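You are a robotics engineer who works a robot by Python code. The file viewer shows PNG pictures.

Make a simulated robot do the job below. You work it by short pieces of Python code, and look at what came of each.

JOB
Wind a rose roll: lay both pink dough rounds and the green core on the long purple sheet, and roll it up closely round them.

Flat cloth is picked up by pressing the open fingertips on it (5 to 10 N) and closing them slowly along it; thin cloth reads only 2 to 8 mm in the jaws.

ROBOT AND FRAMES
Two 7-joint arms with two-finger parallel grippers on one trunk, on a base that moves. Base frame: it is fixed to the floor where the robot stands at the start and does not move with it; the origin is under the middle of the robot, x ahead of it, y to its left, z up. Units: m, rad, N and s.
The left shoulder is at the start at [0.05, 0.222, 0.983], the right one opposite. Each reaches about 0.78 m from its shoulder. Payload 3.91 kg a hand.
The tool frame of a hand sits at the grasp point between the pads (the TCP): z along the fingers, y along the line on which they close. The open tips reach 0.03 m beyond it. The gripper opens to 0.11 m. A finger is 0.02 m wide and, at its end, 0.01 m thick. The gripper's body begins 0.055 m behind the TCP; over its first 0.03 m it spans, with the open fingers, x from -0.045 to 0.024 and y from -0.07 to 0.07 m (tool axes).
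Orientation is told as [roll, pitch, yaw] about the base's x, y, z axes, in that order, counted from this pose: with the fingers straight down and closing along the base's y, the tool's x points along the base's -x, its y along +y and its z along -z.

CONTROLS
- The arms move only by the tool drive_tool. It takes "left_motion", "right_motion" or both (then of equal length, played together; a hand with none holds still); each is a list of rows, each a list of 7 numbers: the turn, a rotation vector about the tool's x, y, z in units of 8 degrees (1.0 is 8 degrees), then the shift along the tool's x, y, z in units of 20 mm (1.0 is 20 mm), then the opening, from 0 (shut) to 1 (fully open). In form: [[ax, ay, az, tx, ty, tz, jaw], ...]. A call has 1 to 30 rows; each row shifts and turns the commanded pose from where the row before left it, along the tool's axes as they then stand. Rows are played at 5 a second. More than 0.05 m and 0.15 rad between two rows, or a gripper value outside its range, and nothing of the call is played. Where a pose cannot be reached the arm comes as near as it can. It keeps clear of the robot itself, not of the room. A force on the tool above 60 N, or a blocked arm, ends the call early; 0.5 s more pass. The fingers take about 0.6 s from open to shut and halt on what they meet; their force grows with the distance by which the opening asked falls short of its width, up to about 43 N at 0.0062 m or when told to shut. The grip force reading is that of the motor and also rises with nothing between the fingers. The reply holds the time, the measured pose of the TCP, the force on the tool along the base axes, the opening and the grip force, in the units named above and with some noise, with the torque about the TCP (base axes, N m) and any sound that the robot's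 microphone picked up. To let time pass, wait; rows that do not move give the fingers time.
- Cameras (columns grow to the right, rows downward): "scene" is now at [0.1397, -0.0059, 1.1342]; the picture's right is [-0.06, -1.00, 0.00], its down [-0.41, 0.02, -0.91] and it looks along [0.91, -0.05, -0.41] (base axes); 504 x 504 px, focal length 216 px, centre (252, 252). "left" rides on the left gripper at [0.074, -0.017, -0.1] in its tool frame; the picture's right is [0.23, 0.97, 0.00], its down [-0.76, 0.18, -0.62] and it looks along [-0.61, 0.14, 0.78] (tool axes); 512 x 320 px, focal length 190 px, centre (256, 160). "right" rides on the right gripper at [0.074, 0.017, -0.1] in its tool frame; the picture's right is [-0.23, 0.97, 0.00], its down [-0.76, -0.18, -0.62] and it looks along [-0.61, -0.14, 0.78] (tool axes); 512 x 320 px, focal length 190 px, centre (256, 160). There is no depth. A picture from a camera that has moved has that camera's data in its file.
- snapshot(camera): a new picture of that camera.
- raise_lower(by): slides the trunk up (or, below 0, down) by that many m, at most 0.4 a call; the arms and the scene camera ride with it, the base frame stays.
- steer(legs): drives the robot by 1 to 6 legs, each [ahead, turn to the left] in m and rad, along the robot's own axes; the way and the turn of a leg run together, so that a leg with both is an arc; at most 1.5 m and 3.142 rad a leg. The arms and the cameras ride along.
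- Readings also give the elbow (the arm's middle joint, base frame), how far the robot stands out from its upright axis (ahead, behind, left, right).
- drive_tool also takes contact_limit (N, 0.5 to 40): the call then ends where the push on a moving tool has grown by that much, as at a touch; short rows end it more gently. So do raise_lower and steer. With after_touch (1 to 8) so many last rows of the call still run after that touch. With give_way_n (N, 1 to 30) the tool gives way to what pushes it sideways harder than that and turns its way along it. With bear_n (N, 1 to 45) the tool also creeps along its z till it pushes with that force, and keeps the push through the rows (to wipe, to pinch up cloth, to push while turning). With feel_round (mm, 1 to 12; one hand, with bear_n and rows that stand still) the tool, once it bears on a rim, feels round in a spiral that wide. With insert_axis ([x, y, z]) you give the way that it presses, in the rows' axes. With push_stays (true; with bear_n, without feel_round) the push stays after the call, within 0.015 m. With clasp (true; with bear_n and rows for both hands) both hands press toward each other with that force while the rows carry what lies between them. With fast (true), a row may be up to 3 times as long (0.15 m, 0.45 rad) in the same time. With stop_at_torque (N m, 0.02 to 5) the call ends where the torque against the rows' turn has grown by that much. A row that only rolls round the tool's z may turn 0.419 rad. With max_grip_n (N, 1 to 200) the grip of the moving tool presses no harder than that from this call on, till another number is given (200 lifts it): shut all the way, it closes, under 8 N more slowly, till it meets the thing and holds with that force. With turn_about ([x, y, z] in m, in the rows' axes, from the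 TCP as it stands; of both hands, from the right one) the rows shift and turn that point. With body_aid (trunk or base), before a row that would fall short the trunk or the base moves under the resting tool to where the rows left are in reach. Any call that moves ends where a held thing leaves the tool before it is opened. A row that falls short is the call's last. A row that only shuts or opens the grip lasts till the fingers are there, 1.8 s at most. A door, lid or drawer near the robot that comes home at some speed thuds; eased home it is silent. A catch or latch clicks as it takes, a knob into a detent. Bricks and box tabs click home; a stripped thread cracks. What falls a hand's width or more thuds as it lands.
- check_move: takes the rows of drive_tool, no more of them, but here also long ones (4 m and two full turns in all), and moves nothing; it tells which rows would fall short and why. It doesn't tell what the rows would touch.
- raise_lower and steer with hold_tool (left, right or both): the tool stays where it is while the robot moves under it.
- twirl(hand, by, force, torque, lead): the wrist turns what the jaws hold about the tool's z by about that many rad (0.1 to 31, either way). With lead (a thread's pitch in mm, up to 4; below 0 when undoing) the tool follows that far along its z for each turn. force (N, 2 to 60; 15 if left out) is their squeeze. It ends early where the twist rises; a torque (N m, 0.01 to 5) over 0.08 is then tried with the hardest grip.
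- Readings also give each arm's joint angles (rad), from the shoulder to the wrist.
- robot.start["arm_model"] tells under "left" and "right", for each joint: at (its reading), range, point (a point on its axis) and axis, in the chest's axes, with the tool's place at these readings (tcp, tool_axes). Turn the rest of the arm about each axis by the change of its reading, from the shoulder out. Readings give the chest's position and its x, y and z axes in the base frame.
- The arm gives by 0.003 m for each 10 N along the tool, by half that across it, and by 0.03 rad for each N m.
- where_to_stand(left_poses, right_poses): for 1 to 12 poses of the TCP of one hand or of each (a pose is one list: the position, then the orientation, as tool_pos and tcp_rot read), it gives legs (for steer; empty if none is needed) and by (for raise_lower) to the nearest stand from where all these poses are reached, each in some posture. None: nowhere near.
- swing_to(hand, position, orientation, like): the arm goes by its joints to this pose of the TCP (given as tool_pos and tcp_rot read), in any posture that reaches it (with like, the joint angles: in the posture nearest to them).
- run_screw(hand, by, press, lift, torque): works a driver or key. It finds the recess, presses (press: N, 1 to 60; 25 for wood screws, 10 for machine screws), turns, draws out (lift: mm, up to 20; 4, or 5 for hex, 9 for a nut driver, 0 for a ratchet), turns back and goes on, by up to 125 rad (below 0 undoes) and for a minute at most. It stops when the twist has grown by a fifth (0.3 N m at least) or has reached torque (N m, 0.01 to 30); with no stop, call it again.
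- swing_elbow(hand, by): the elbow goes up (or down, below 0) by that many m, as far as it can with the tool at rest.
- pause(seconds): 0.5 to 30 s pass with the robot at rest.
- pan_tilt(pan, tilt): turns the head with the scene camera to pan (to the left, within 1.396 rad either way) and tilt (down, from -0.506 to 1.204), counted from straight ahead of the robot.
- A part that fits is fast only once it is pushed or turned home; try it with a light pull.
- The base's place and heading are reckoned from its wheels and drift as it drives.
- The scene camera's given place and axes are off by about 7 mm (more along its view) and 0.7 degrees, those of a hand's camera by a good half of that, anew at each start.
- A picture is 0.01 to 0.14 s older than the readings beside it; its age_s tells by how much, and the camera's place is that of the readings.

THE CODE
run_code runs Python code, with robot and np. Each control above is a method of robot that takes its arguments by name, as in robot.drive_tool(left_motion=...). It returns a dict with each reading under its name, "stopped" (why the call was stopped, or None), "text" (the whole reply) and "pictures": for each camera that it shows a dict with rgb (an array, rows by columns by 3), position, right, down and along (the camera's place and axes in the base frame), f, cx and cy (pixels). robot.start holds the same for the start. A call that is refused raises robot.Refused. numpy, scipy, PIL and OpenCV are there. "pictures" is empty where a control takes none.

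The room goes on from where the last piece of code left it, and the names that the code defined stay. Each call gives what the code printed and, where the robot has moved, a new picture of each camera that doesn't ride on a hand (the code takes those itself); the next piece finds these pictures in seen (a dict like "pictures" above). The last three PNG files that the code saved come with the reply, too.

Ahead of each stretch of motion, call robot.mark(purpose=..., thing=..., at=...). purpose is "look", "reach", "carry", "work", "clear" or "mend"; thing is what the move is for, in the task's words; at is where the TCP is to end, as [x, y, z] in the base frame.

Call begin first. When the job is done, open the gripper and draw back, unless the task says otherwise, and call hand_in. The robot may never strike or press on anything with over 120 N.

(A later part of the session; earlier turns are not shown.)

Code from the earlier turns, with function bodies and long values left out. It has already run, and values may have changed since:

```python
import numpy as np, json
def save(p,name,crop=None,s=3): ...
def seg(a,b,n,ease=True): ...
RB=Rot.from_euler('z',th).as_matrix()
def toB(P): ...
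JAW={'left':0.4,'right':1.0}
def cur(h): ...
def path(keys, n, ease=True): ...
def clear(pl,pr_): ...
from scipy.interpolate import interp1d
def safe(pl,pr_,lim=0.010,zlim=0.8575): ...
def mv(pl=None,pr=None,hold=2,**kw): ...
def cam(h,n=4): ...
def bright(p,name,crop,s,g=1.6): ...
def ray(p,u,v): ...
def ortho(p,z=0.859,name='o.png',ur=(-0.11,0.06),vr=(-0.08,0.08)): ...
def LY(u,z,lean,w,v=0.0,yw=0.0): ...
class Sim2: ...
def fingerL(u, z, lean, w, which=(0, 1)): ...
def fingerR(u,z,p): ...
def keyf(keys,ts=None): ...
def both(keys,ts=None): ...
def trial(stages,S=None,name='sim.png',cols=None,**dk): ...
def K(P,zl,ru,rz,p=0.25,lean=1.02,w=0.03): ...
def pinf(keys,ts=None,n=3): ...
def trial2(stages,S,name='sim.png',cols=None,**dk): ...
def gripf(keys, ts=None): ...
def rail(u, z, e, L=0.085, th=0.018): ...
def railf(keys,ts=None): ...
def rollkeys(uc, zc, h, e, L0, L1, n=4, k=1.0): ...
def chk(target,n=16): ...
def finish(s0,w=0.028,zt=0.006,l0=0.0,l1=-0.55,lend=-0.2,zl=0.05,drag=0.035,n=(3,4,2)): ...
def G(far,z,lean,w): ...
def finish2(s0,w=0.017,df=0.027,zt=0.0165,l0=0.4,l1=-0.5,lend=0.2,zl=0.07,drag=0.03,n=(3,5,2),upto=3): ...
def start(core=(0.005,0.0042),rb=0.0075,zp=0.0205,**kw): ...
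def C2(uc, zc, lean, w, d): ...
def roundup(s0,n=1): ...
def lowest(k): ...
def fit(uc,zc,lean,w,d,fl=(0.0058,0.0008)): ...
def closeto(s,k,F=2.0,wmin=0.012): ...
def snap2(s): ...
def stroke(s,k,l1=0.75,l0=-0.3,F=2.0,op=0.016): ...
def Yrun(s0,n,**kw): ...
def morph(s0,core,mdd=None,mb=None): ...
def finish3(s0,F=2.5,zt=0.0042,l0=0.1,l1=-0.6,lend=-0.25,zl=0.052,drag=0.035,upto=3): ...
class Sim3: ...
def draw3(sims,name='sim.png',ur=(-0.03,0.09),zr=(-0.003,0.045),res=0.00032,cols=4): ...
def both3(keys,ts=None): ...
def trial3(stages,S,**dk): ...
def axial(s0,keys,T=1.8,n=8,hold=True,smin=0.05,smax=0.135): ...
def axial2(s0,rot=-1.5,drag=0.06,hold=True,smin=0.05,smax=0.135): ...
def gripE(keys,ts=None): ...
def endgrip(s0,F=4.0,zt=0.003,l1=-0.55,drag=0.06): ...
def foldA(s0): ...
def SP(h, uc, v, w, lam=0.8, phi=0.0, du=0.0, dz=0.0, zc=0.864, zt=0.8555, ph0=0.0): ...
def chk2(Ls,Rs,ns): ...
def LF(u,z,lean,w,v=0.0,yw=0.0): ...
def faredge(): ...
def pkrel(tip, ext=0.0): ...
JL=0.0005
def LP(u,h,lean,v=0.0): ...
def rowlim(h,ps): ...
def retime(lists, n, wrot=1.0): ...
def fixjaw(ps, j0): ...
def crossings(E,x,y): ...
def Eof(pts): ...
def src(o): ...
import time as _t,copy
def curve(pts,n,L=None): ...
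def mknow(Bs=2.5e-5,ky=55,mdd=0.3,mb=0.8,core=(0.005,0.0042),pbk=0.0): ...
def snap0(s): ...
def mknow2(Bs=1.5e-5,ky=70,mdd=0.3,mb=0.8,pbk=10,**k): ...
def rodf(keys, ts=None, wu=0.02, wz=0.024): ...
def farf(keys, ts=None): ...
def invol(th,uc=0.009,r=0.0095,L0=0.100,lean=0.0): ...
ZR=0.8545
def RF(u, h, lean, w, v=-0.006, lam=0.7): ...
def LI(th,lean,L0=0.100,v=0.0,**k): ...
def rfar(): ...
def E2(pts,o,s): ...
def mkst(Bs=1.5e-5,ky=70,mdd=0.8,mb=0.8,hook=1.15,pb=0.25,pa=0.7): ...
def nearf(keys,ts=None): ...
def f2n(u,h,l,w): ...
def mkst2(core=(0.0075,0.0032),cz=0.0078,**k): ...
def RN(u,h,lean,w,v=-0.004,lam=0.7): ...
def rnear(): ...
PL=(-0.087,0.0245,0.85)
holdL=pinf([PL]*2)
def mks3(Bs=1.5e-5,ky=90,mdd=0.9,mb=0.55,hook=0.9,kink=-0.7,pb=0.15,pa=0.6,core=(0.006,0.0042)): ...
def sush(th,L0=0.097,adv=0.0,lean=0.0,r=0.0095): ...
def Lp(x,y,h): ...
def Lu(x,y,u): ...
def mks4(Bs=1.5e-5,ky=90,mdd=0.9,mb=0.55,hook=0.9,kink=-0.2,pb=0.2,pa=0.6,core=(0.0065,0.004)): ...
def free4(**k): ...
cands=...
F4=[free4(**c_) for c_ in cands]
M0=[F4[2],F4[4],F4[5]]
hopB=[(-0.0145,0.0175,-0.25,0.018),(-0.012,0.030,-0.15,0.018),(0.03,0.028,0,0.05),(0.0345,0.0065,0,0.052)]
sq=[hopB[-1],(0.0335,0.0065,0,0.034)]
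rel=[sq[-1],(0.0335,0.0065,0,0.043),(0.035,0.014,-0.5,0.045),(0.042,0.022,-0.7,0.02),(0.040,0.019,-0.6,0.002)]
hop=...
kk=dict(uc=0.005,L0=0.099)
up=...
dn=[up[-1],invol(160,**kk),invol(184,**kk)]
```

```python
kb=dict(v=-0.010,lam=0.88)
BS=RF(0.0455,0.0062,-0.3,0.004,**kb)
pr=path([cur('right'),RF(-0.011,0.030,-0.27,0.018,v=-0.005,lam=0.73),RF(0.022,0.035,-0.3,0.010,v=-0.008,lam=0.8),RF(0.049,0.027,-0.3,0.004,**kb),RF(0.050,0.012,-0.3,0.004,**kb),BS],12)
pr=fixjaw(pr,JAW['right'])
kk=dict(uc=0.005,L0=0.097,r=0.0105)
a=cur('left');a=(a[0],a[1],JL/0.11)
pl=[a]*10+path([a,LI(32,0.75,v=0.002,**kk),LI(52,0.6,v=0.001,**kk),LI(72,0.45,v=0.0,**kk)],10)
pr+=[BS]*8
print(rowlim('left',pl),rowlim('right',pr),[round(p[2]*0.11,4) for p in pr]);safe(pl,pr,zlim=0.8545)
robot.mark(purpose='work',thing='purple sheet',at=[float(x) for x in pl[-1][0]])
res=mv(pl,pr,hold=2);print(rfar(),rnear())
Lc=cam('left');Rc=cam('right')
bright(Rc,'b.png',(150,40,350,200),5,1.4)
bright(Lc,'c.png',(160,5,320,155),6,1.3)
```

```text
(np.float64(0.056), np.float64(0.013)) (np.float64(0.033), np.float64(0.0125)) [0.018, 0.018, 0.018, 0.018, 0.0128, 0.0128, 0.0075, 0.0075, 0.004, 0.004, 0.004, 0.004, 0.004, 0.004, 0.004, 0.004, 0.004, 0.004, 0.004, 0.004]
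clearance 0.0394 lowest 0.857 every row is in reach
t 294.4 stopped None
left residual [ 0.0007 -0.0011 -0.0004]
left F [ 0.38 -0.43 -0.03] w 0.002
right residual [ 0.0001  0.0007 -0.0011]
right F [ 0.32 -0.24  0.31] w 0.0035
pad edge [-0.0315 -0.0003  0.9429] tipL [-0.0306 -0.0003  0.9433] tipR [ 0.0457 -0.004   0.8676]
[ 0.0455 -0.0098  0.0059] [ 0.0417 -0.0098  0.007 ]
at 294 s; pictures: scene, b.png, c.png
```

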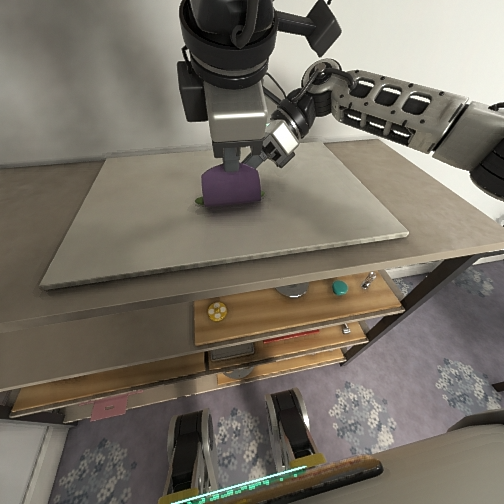

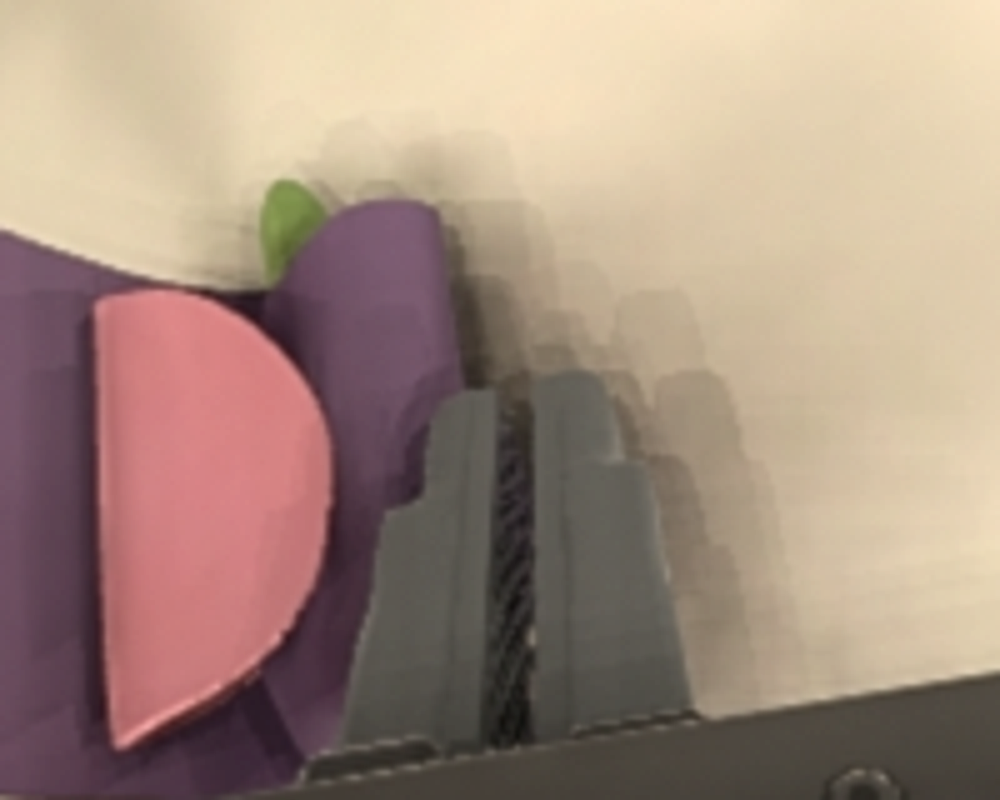

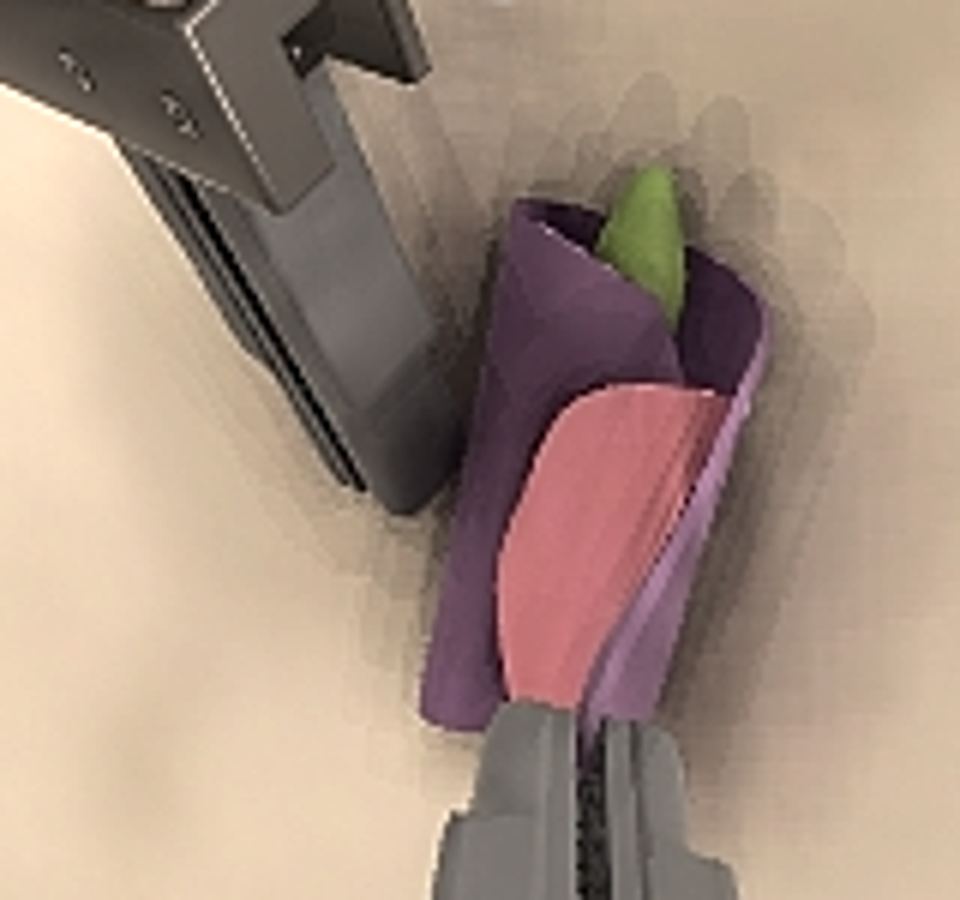

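```python
def show(E,pts,o,s):
    for x,y in pts: print((x,y),[tuple((c_-[0,0,ZR]).round(4).tolist()) for c_ in crossings(E,o[0]+x/s,o[1]+y/s) if c_[2]>0.85])
print('B rim');EB=E2([(728,397),(680,388),(620,383),(580,395),(548,425),(520,490),(500,560),(498,630),(510,700)],(160,5),6)
show(EB,[(118,748),(180,715),(255,675),(300,625),(325,540),(333,470),(315,400),(260,330),(200,295)],(150,40),5)
bright(Rc,'b.png',(110,40,290,215),5,1.6)
ortho(Lc,0.862,'a.png',ur=(-0.04,0.07),vr=(-0.08,0.08))
print(toB(Lc['position']),toB(Rc['position']))
```

```text
B rim
(118, 748) [(-0.0195, -0.0404, 0.0371), (-0.0172, -0.0406, 0.0391), (-0.0149, -0.0407, 0.041)]
(180, 715) [(-0.005, -0.0378, 0.0381)]
(255, 675) [(0.0038, -0.0332, 0.0313)]
(300, 625) [(0.0105, -0.0266, 0.0279)]
(325, 540) [(0.0151, -0.0138, 0.0256)]
(333, 470) [(0.017, -0.0023, 0.0241)]
(315, 400) [(0.0156, 0.0099, 0.0248)]
(260, 330) [(0.0086, 0.0238, 0.0281)]
(200, 295) []
[-0.0733 -0.077   1.0715] [ 0.1031 -0.059   0.9943]
at 294 s; pictures: b.png, a.png
```

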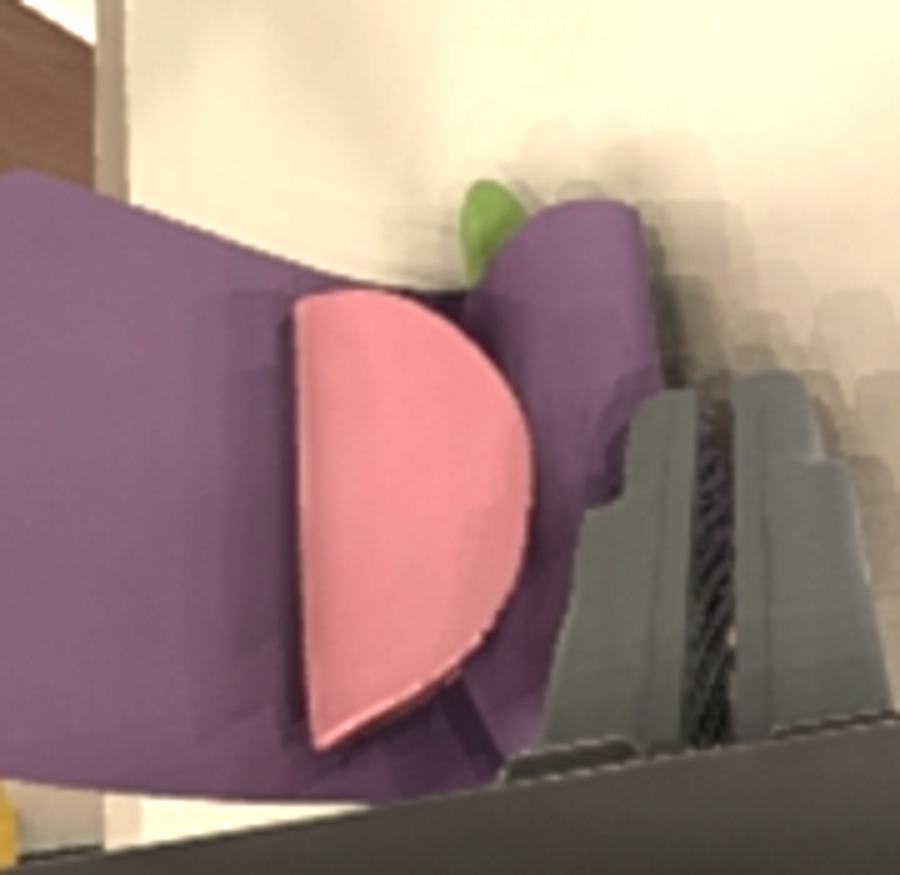

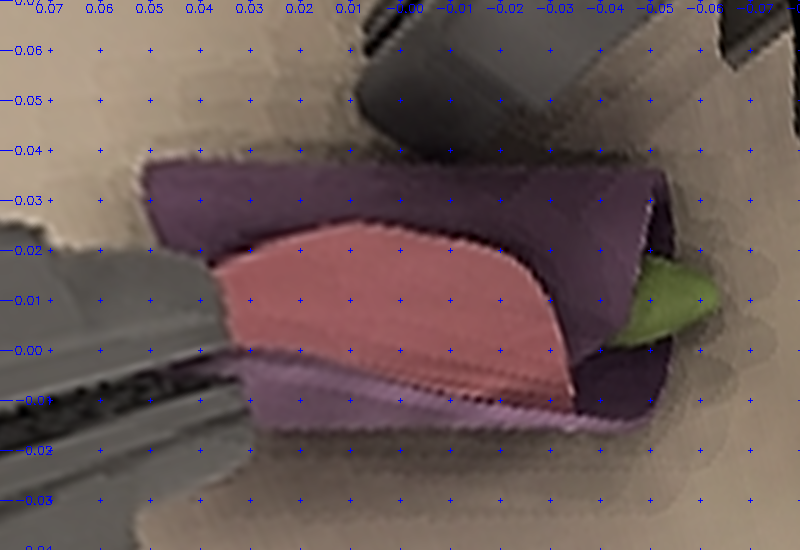

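```python
PN=(-0.0308,0.0885,0.45);holdN=pinf([PN]*2);BS2=farf([(0.0455,0.006,-0.3,0.004)]*2)
def mks5(**k):
    r0=Sim2.run;Sim2.run=lambda *a,**b:None
    s=mks4(**k);Sim2.run=r0;tp=s.tp.copy()
    Pp=curve([(-0.0334,0.0939),(-0.0308,0.0885),(-0.0275,0.06),(-0.0235,0.035),(-0.0185,0.018),(-0.010,0.0065),(0.003,0.0013),(0.013,0.001),(0.022,0.0012),(0.0298,0.0045),(0.0322,0.012),(0.029,0.0198),(0.0195,0.0228),(0.009,0.0203),(-0.001,0.0162),(-0.0085,0.0125)],63)
    Pb=curve([(0.017,0.0248),(0.0105,0.0283),(0.0038,0.0325),(-0.005,0.038),(-0.014,0.0395),(-0.0205,0.033),(-0.0168,0.0188),(-0.009,0.0082),(0.001,0.0036)],26)
    Pa=curve([(-0.0145,0.0185),(-0.0078,0.0096),(0.001,0.0056),(0.010,0.0031),(0.020,0.0031),(0.0275,0.0057),(0.030,0.012),(0.0273,0.0184),(0.0195,0.0207),(0.011,0.0188)],26)
    s.X=np.r_[Pp,Pb,Pa];s.l0=np.linalg.norm(s.X[s.sg+1]-s.X[s.sg],axis=1);s.th0=s.angles();s.tp=tp
    m=(s.id[s.bn]==1)&(s.X[s.bn,1]>0.028)&(s.X[s.bn,0]<-0.004);s.tp[m]=s.th0[m]*0.3
    s.c=np.array([0.0115,0.009,-0.1]);s.snaps=[];s.run(BS2,0.35,1,pin=holdN);return s
t0=_t.time()
M5=[mks5(**c_) for c_ in (cands[2],cands[4],cands[5])];print(M5[0].l0[:62].sum(),M5[0].l0[62:87].sum())
kk=dict(uc=0.005,L0=0.099,r=0.0105)
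up=[PN,invol(95,lean=0.35,**kk),invol(115,lean=0.2,**kk),invol(132,lean=0.1,**kk)]
dn=[up[-1],invol(158,**kk),invol(184,**kk)]
MA3=trial2([(BS2,1.0,6,pinf(up)),(None,0.7,3,pinf(dn)),(None,0.3,1,None)],M5,cols=5,ur=(-0.04,0.10),zr=(-0.003,0.055),res=0.00047,name='simA.png')
```

```text
0.19097552628980807 0.0839187567635257
turns [416, 457, 430] time 38
at 294 s; pictures: simA.png
```

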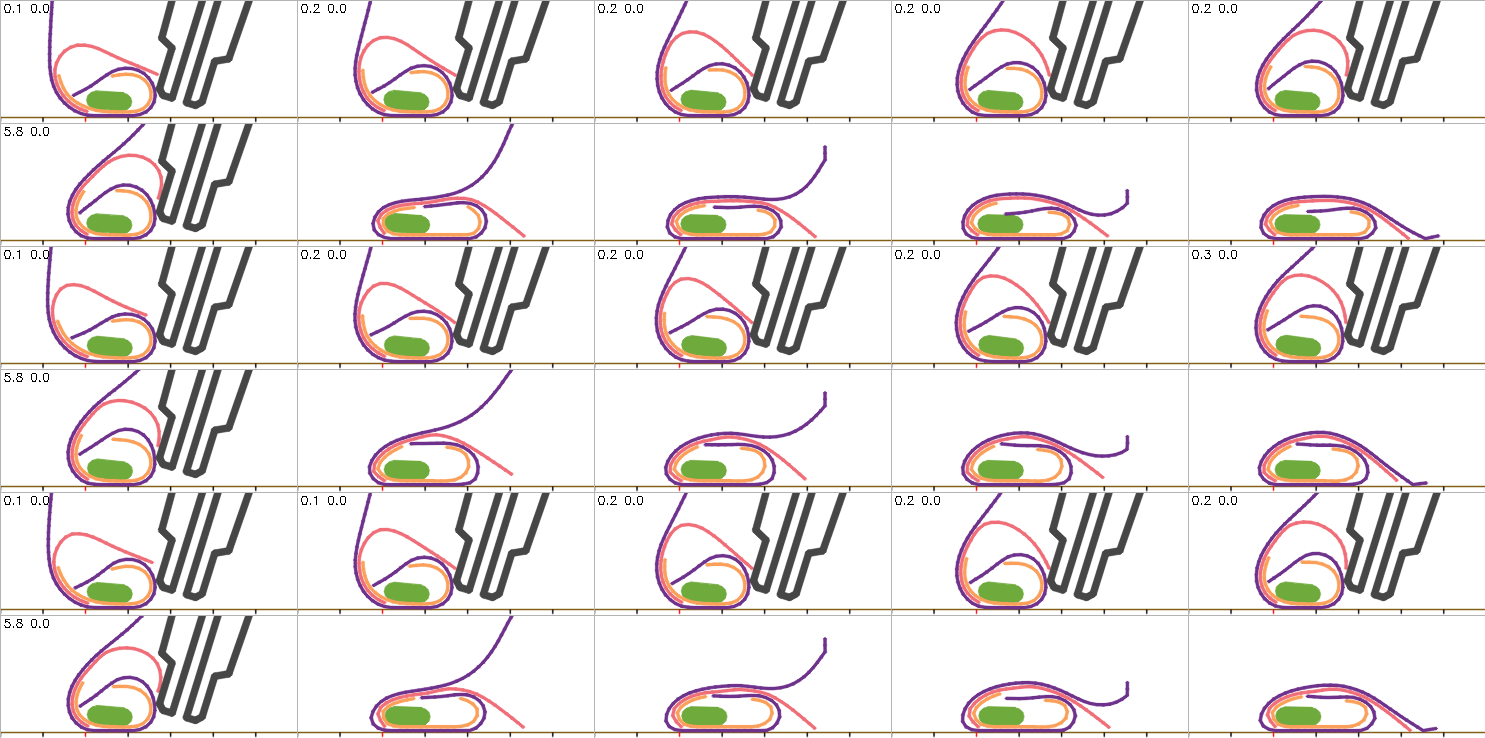

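```python
kk=dict(uc=0.005,L0=0.098,r=0.0115)
for lam,lean in ((1.05,-0.15),(1.05,-0.3),(1.1,-0.1)):
    b=RF(0.0445,0.0052,lean,0.001,v=-0.015,lam=lam)
    print(lam,lean,[(th,l_,clear(LI(th,l_,**kk),b)[0]) for th,l_ in ((95,0.4),(120,0.35),(140,0.3),(140,0.5),(155,0.3),(155,0.5),(170,0.3),(170,0.55))],clear(LI(95,0.4,**kk),b)[2])
b=RF(0.0445,0.0052,-0.15,0.001,v=-0.015,lam=1.05)
print(chk2([LI(95,0.4,**kk),LI(130,0.4,**kk),LI(165,0.5,**kk)],[b,b,b],[4,4,4]))
print([np.round(invol(th,**kk)[:2],4) for th in (95,120,140,155,170,184)])
```

```text
1.05 -0.15 [(95, 0.4, 0.0624), (120, 0.35, 0.0448), (140, 0.3, 0.0188), (140, 0.5, 0.0303), (155, 0.3, 0.0023), (155, 0.5, 0.0202), (170, 0.3, 0.0002), (170, 0.55, 0.0075)] 0.8573
1.05 -0.3 [(95, 0.4, 0.0624), (120, 0.35, 0.0447), (140, 0.3, 0.0297), (140, 0.5, 0.0283), (155, 0.3, 0.021), (155, 0.5, 0.0201), (170, 0.3, 0.0098), (170, 0.55, 0.0083)] 0.8559
1.1 -0.1 [(95, 0.4, 0.0645), (120, 0.35, 0.0448), (140, 0.3, 0.0214), (140, 0.5, 0.0316), (155, 0.3, 0.0058), (155, 0.5, 0.0156), (170, 0.3, 0.0014), (170, 0.55, 0.007)] 0.8578
every row is in reach
[array([0.0004, 0.0921]), array([0.032 , 0.0823]), array([0.0512, 0.0662]), array([0.0608, 0.0512]), array([0.0659, 0.0349]), array([0.0667, 0.0197])]
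at 294 s; pictures: scene
```

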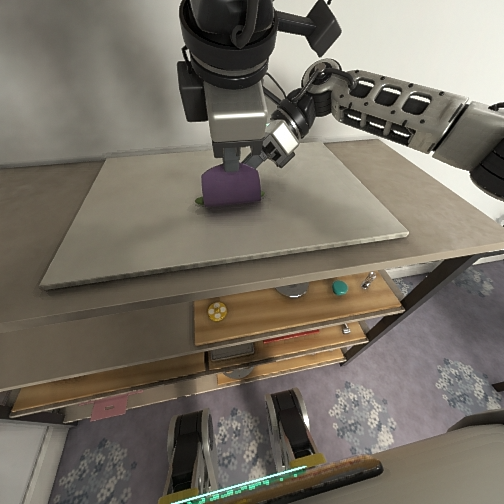

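```python
BS=RF(0.0432,0.006,-0.25,0.001,v=-0.015,lam=1.05)
a=cur('left');a=(a[0],a[1],JL/0.11)
pl=path([a,LI(95,0.38,**kk),LI(120,0.32,**kk)],9)
pr=seg(cur('right'),BS,4);pr=[(p,Rm,(0.004 if i<1 else 0.001)/0.11) for i,(p,Rm,j) in enumerate(pr)];pr+=[BS]*5
print(rowlim('left',pl),rowlim('right',pr));safe(pl,pr,zlim=0.8555)
robot.mark(purpose='work',thing='purple sheet',at=[float(x) for x in LI(155,0.35,**kk)[0]])
res=mv(pl,pr,hold=2);print(rfar(),rnear())
Lc=cam('left');Rc=cam('right')
save(Rc,'b.png',s=2.5)
bright(Lc,'c.png',(180,5,360,175),5.5,1.4)
```

```text
(np.float64(0.019), np.float64(0.0095)) (np.float64(0.053), np.float64(0.0031))
clearance 0.0439 lowest 0.8566 every row is in reach
t 296.7 stopped None
left residual [ 0.0012 -0.0022 -0.0011]
left F [-0.22  0.2  -0.58] w 0.002
right residual [0.0002 0.     0.0004]
right F [0.14 0.19 0.17] w 0.0
pad edge [ 0.0315 -0.0007  0.9371] tipL [ 0.0325 -0.0007  0.9374] tipR [ 0.0447 -0.0105  0.8683]
[ 0.0432 -0.015   0.0061] [ 0.0423 -0.015   0.0064]
at 297 s; pictures: scene, b.png, c.png
```

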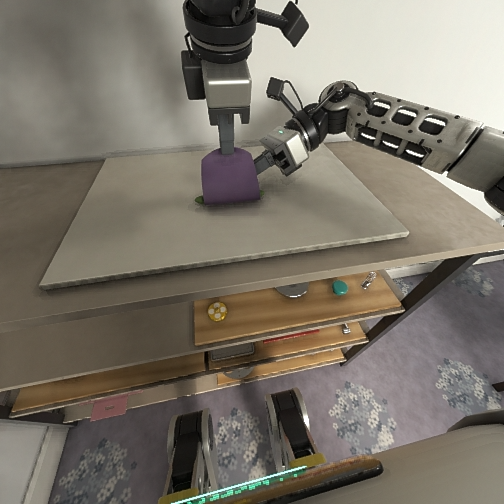

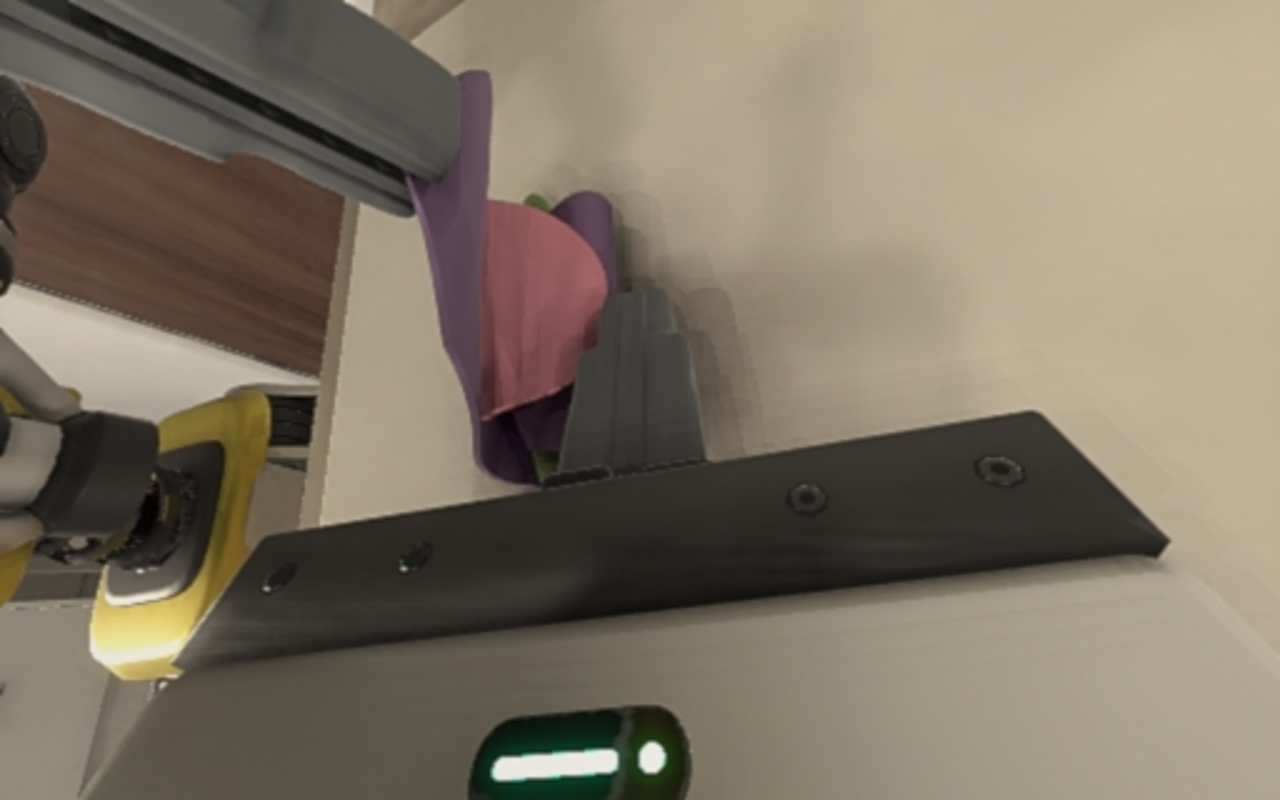

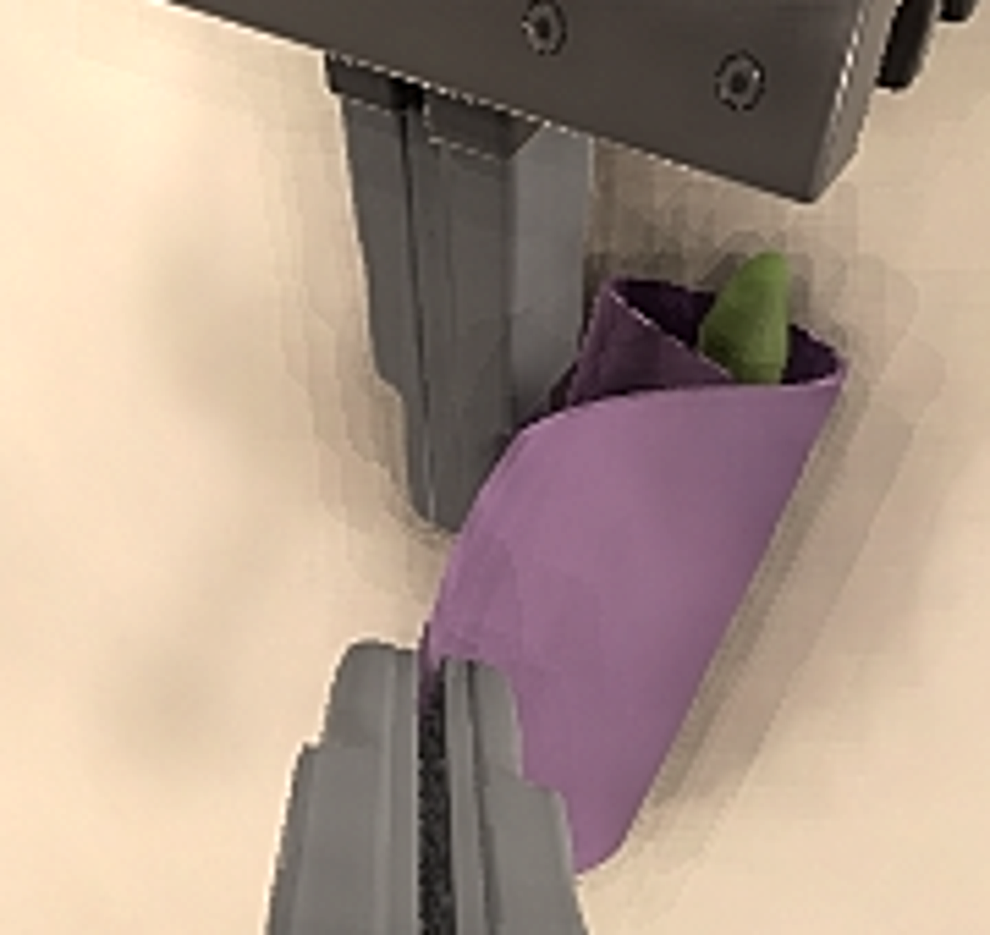

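```python
Rc=cam('right',8)
bright(Rc,'b.png',(170,65,290,205),7.5,1.9)
ortho(Lc,0.864,'a.png',ur=(-0.04,0.07),vr=(-0.08,0.08))
print(toB(Lc['position']),toB(Rc['position']))
def Rv(x,y,v):
    o,d=ray(Rc,x,y);o=toB(o);d=d@RB;return (o+d*(v-o[1])/d[1]-[0,0,ZR]).round(4).tolist()
print('B right edge',[Rv(x/2.5,y/2.5,-0.039) for x,y in [(483,418),(520,403),(570,385)]])
print('tail right edge',[Rv(x/2.5,y/2.5,-0.052) for x,y in [(540,484),(500,478),(477,460),(470,410),(447,345)]])
```

```text
[ 0.0066 -0.0773  1.0701] [ 0.0929 -0.0879  0.9869]
B right edge [[0.0061, -0.039, 0.039], [0.02, -0.039, 0.0406], [0.036, -0.039, 0.0414]]
tail right edge [[0.0013, -0.052, 0.0081], [-0.001, -0.052, 0.0243], [0.0078, -0.052, 0.0429], [0.0304, -0.052, 0.0686], [0.0455, -0.052, 0.0887]]
at 297 s; pictures: b.png, a.png
```

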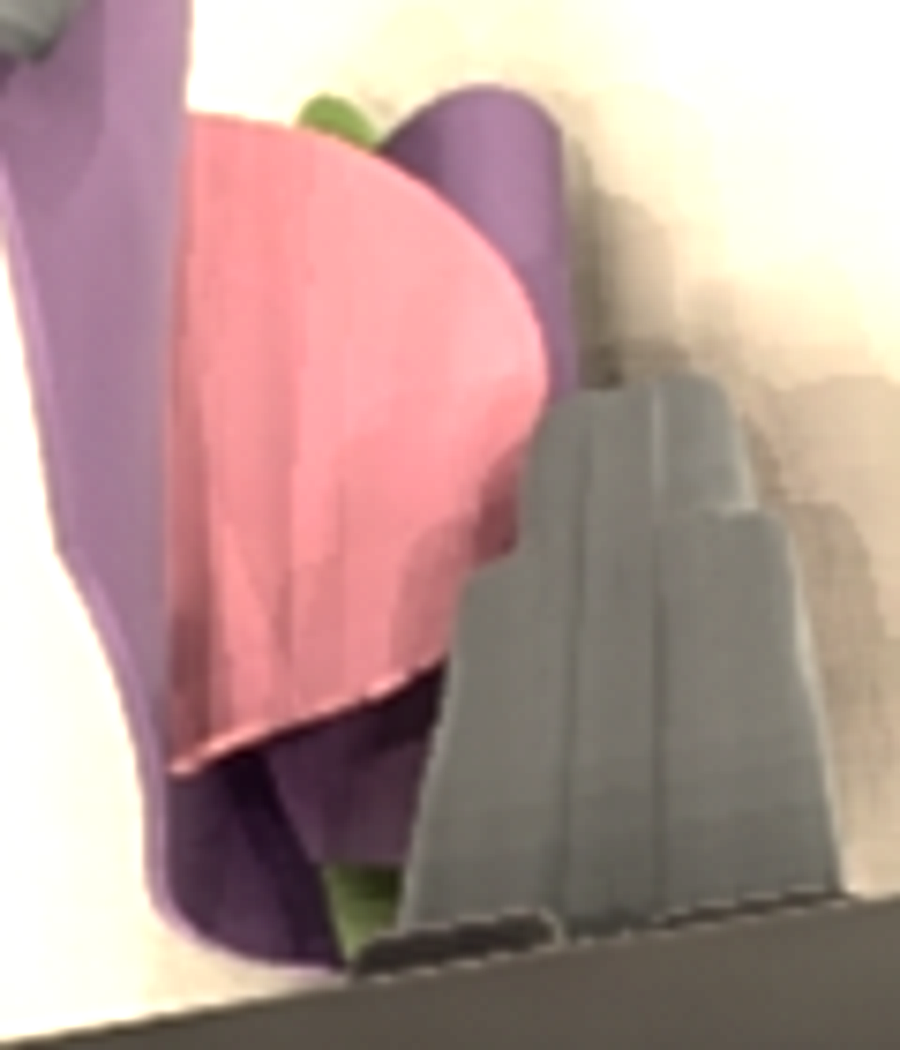

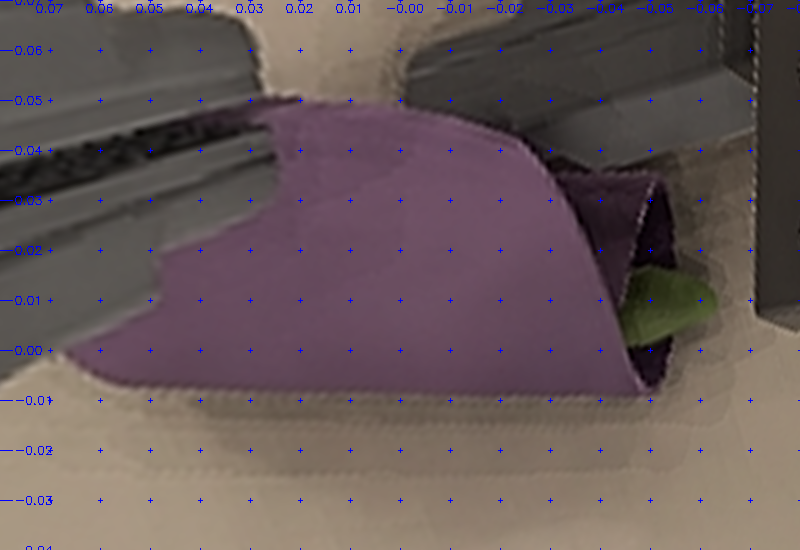

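```python
BS=RF(0.0465,0.0036,-0.05,0.001,v=-0.021,lam=1.07)
a=cur('left');a=(a[0],a[1],JL/0.11)
pl=path([a,LI(132,0.40,**kk),LI(146,0.47,**kk),LI(159,0.5,**kk)],9)
pr=seg(cur('right'),BS,4);pr=[(p,Rm,0.001/0.11) for (p,Rm,j) in pr];pr+=[BS]*5
print(rowlim('left',pl),rowlim('right',pr));safe(pl,pr,zlim=0.8555)
res=mv(pl,pr,hold=2);print(rfar(),rnear())
Lc=cam('left');Rc=cam('right')
save(Rc,'b.png',s=2.5)
bright(Lc,'c.png',(220,25,380,185),6,1.4)
print(toB(Lc['position']),toB(Rc['position']))
```

```text
(np.float64(0.029), np.float64(0.0065)) (np.float64(0.06), np.float64(0.0021))
clearance 0.0068 lowest 0.8567 every row is in reach
Traceback (most recent call last):
  File "code257", line 5, in <module>
    print(rowlim('left',pl),rowlim('right',pr));safe(pl,pr,zlim=0.8555)
                                                ~~~~^^^^^^^^^^^^^^^^^^^
  File "code70", line 5, in safe
    print('clearance',m,'lowest',zl,t);assert m>=lim and zl>=zlim and t.startswith('every row'),cs
                                              ^^^^^^^^^^^^^^^^^^^^^^^^^^^^^^^^^^^^^^^^^^^^^^^^^
AssertionError: [(0.0427, array([ 0.032, -0.032,  0.896]), 0.8571), (0.0416, array([ 0.062, -0.104,  1.032]), 0.8569), (0.0336, array([ 0.053, -0.107,  1.031]), 0.8568), (0.0277, array([ 0.047, -0.109,  1.031]), 0.8567), (0.023, array([ 0.047, -0.109,  1.031]), 0.8567), (0.0181, array([ 0.047, -0.109,  1.031]), 0.8567), (0.0131, array([ 0.046, -0.104,  1.028]), 0.8567), (0.0091, array([ 0.046, -0.104,  1.028]), 0.8567), (0.0068, array([ 0.046, -0.099,  1.026]), 0.8567)]
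at 297 s; pictures: scene
```

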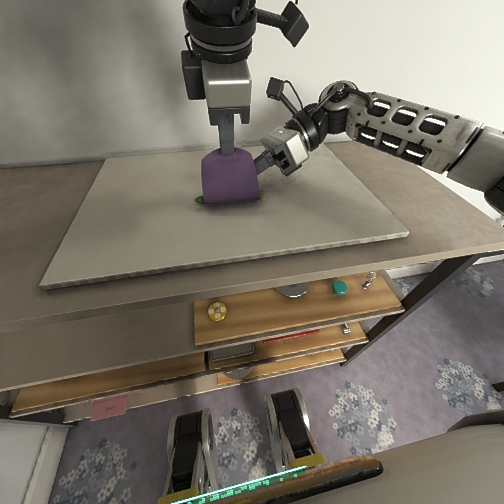

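```python
BS2_=RF(0.0462,0.0045,-0.12,0.001,v=-0.023,lam=1.07)
pl=path([a,LI(132,0.42,**kk),LI(146,0.52,**kk),LI(159,0.6,**kk)],9)
pr=seg(cur('right'),BS,4)+[BS]*2+seg(BS,BS2_,3);pr=[(p,Rm,0.001/0.11) for (p,Rm,j) in pr]
print(rowlim('left',pl),rowlim('right',pr));safe(pl,pr,lim=0.014,zlim=0.8555)
res=mv(pl,pr,hold=2);print(rfar(),rnear())
Lc=cam('left');Rc=cam('right')
save(Rc,'b.png',s=2.5)
save(Lc,'c.png',s=2.5)
print(toB(Lc['position']),toB(Rc['position']))
```

```text
(np.float64(0.04), np.float64(0.0067)) (np.float64(0.06), np.float64(0.0021))
clearance 0.0206 lowest 0.8567 every row is in reach
t 299.0 stopped None
left residual [0.0006 0.0007 0.0003]
left F [ 0.31 -0.16  0.01] w 0.002
right residual [ 0.0002 -0.0002  0.0012]
right F [ 0.24 -0.26  0.22] w 0.0
pad edge [0.0619 0.0002 0.9019] tipL [0.0627 0.0002 0.9025] tipR [ 0.0467 -0.0187  0.8673]
[ 0.0462 -0.0231  0.0049] [ 0.0452 -0.0231  0.005 ]
[ 0.0017 -0.0761  1.0233] [ 0.079  -0.0986  0.9895]
at 299 s; pictures: scene, b.png, c.png
```

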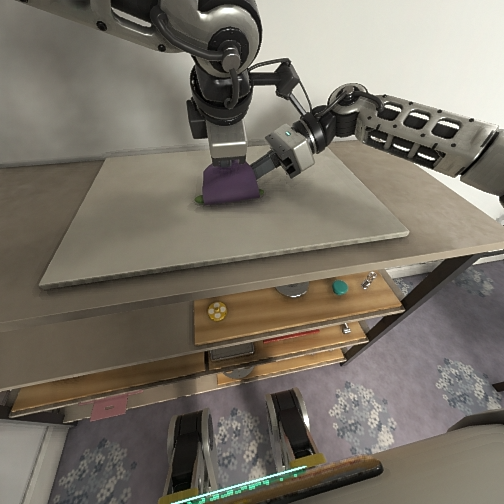

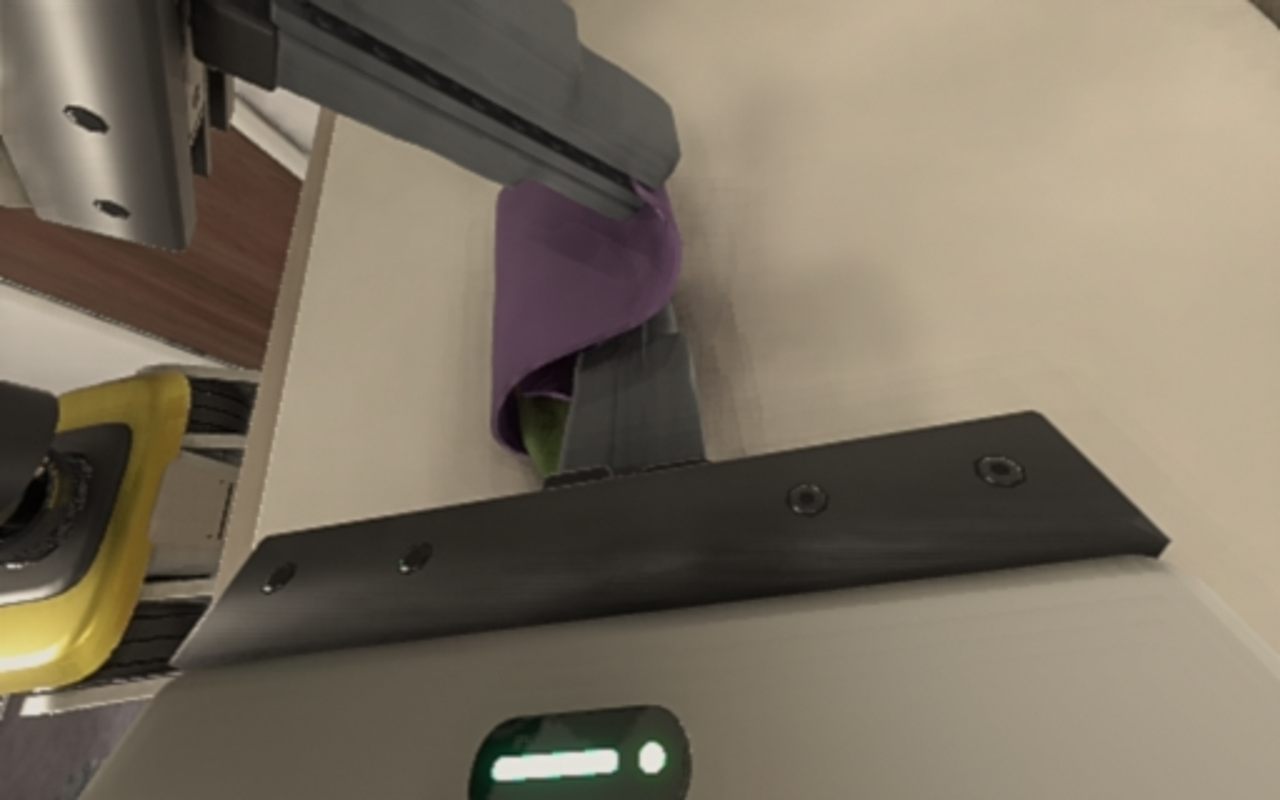

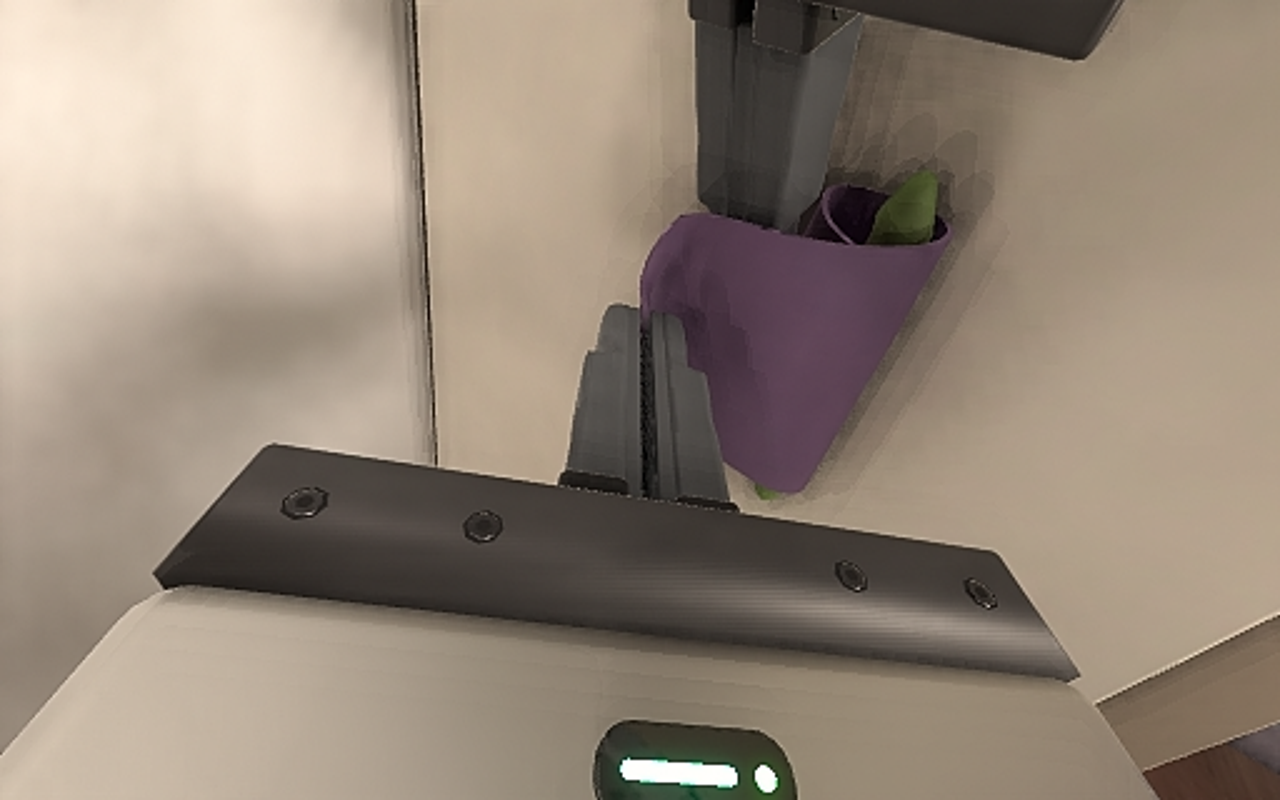

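```python
Lc=cam('left',8);Rc=cam('right',8)
bright(Lc,'c.png',(300,55,400,125),10,2.0)
bright(Rc,'b.png',(185,110,265,200),10,2.2)
ortho(Lc,0.866,'a.png',ur=(-0.04,0.09),vr=(-0.08,0.08))
def Lv(x,y,v):
    o,d=ray(Lc,x,y);o=toB(o);d=d@RB;return (o+d*(v-o[1])/d[1]-[0,0,ZR]).round(4).tolist()
ET=np.array([(948,228),(945,238),(920,246),(870,246),(820,240),(770,228),(720,216),(685,214),(660,235),(645,270)])/2.5
ET=interp1d(np.arange(len(ET)),ET,axis=0)(np.linspace(0,len(ET)-1,400))
show(ET,[(497,425),(503,400),(515,380),(545,362),(580,350),(630,330),(662,308),(680,270)],(0,0),2.5)
```

```text
(497, 425) [(0.0081, -0.0497, 0.0301)]
(503, 400) [(0.0171, -0.0484, 0.0409)]
(515, 380) [(0.0247, -0.0476, 0.0476)]
(545, 362) [(0.0341, -0.0467, 0.0503)]
(580, 350) [(0.0421, -0.0451, 0.0485)]
(630, 330) [(0.0538, -0.0424, 0.0468)]
(662, 308) [(0.0617, -0.0386, 0.0461)]
(680, 270) [(0.0671, -0.0296, 0.0454)]
at 299 s; pictures: c.png, b.png, a.png
```

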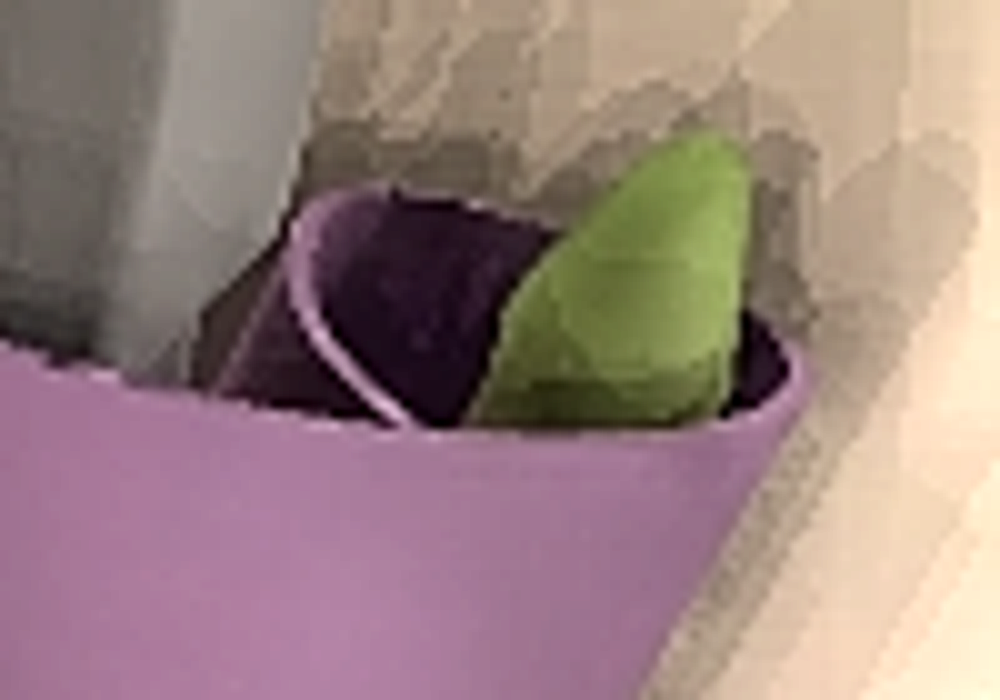

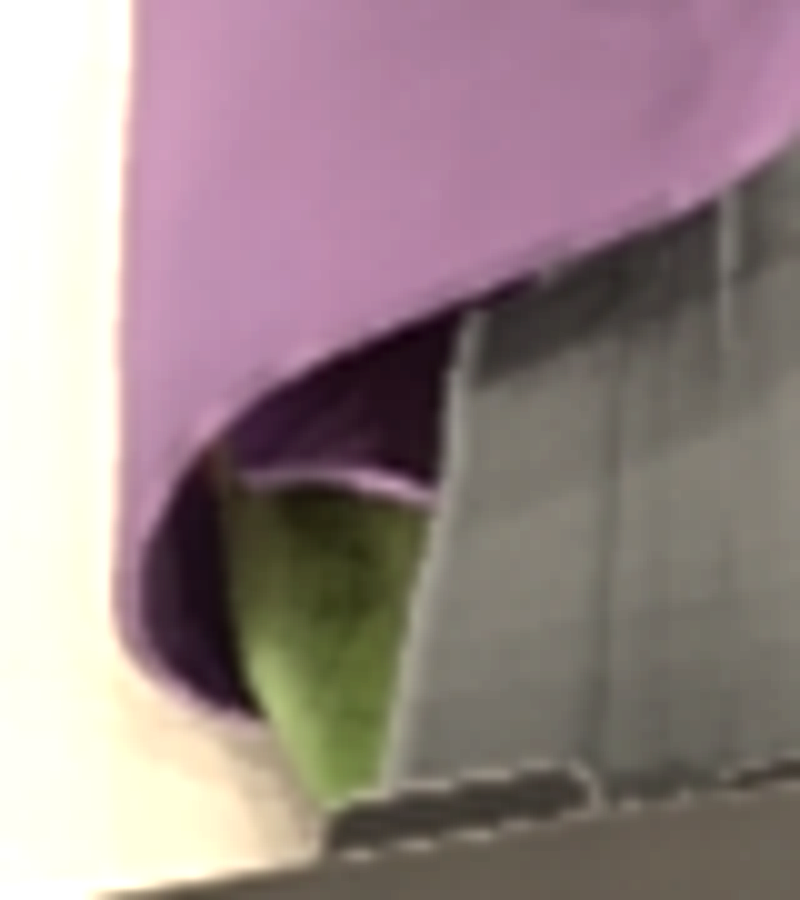

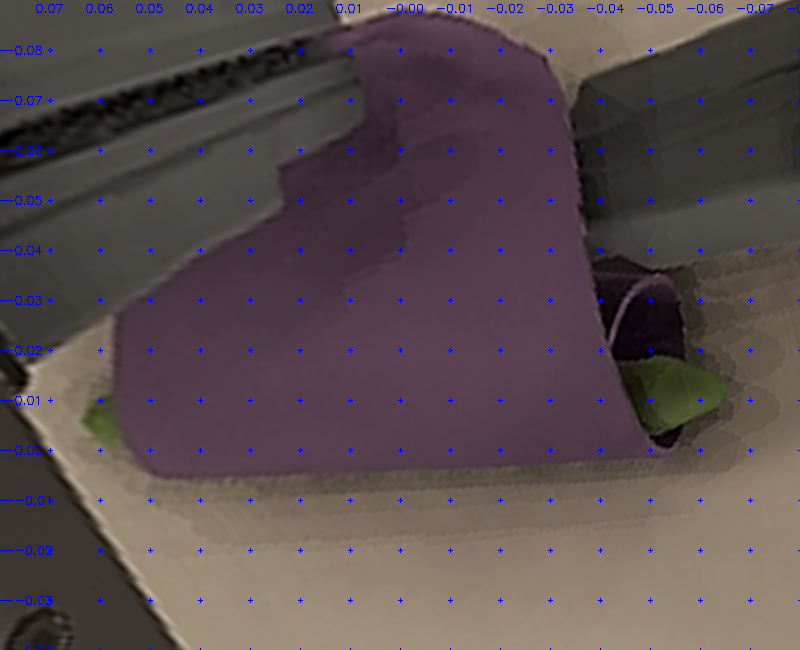

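```python
BS3=RF(0.0465,0.0042,-0.12,0.001,v=-0.047,lam=1.07)
a=cur('left');a=(a[0],a[1],JL/0.11)
pl=path([a,LP(0.066,0.039,0.56,0.0),LP(0.070,0.026,0.48,0.0)],7)
pr=seg(cur('right'),BS3,6)+[BS3];pr=[(p,Rm,0.001/0.11) for (p,Rm,j) in pr]
print(rowlim('left',pl),rowlim('right',pr));safe(pl,pr,lim=0.014,zlim=0.8555)
res=mv(pl,pr,hold=2);print(rfar(),rnear())
Lc=cam('left',8);Rc=cam('right',8)
bright(Rc,'b.png',(150,20,330,200),5.5,1.7)
bright(Lc,'c.png',(230,40,430,210),5.5,1.6)
ortho(Lc,0.866,'a.png',ur=(-0.04,0.09),vr=(-0.08,0.08))
print(toB(Lc['position']),toB(Rc['position']))
```

```text
(np.float64(0.022), np.float64(0.004)) (np.float64(0.0), np.float64(0.0049))
clearance 0.0066 lowest 0.8566 every row is in reach
Traceback (most recent call last):
  File "code260", line 5, in <module>
    print(rowlim('left',pl),rowlim('right',pr));safe(pl,pr,lim=0.014,zlim=0.8555)
                                                ~~~~^^^^^^^^^^^^^^^^^^^^^^^^^^^^^
  File "code70", line 5, in safe
    print('clearance',m,'lowest',zl,t);assert m>=lim and zl>=zlim and t.startswith('every row'),cs
                                              ^^^^^^^^^^^^^^^^^^^^^^^^^^^^^^^^^^^^^^^^^^^^^^^^^
AssertionError: [(0.0208, array([ 0.054, -0.022,  0.878]), 0.8572), (0.0203, array([ 0.053, -0.021,  0.875]), 0.8571), (0.0195, array([ 0.057, -0.099,  1.018]), 0.857), (0.0151, array([ 0.056, -0.095,  1.013]), 0.8568), (0.0109, array([ 0.057, -0.099,  1.013]), 0.8567), (0.0081, array([ 0.057, -0.102,  1.013]), 0.8566), (0.0066, array([ 0.056, -0.104,  1.008]), 0.8566)]
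at 299 s; pictures: scene
```

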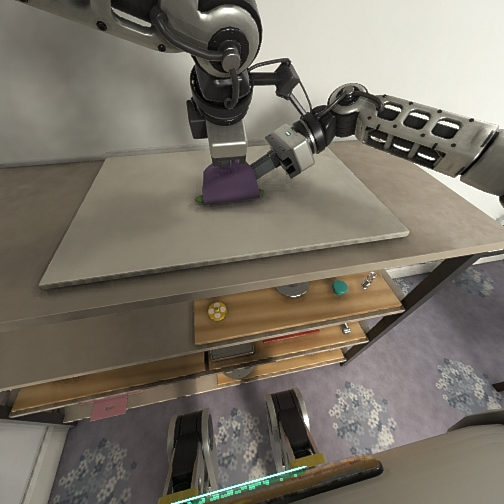

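```python
BS3=RF(0.0455,0.005,-0.2,0.001,v=-0.047,lam=1.07)
pl=path([a,LP(0.066,0.040,0.6,0.0),LP(0.070,0.028,0.58,0.0)],7)
pr=seg(cur('right'),BS3,6)+[BS3];pr=[(p,Rm,0.001/0.11) for (p,Rm,j) in pr]
print(rowlim('left',pl),rowlim('right',pr));safe(pl,pr,lim=0.014,zlim=0.8555)
res=mv(pl,pr,hold=2);print(rfar(),rnear())
Lc=cam('left',8);Rc=cam('right',8)
bright(Rc,'b.png',(150,20,330,200),5.5,1.7)
bright(Lc,'c.png',(230,40,430,210),5.5,1.6)
ortho(Lc,0.866,'a.png',ur=(-0.04,0.09),vr=(-0.08,0.08))
print(toB(Lc['position']),toB(Rc['position']))
```

```text
(np.float64(0.006), np.float64(0.0037)) (np.float64(0.016), np.float64(0.0049))
clearance 0.0205 lowest 0.8567 every row is in reach
t 301.0 stopped None
left residual [-0.0001 -0.001   0.0012]
left F [0.15 0.08 0.22] w 0.002
right residual [-0.0014  0.0003  0.0003]
right F [ 0.6  -0.05  0.21] w 0.0
pad edge [ 0.0692 -0.0003  0.8833] tipL [ 0.07   -0.0003  0.8839] tipR [ 0.0461 -0.0425  0.8675]
[ 0.0451 -0.0469  0.0051] [ 0.0441 -0.0469  0.0053]
[ 0.0111 -0.0768  1.0056] [ 0.0879 -0.1228  0.9866]
at 301 s; pictures: scene, b.png, c.png, a.png
```

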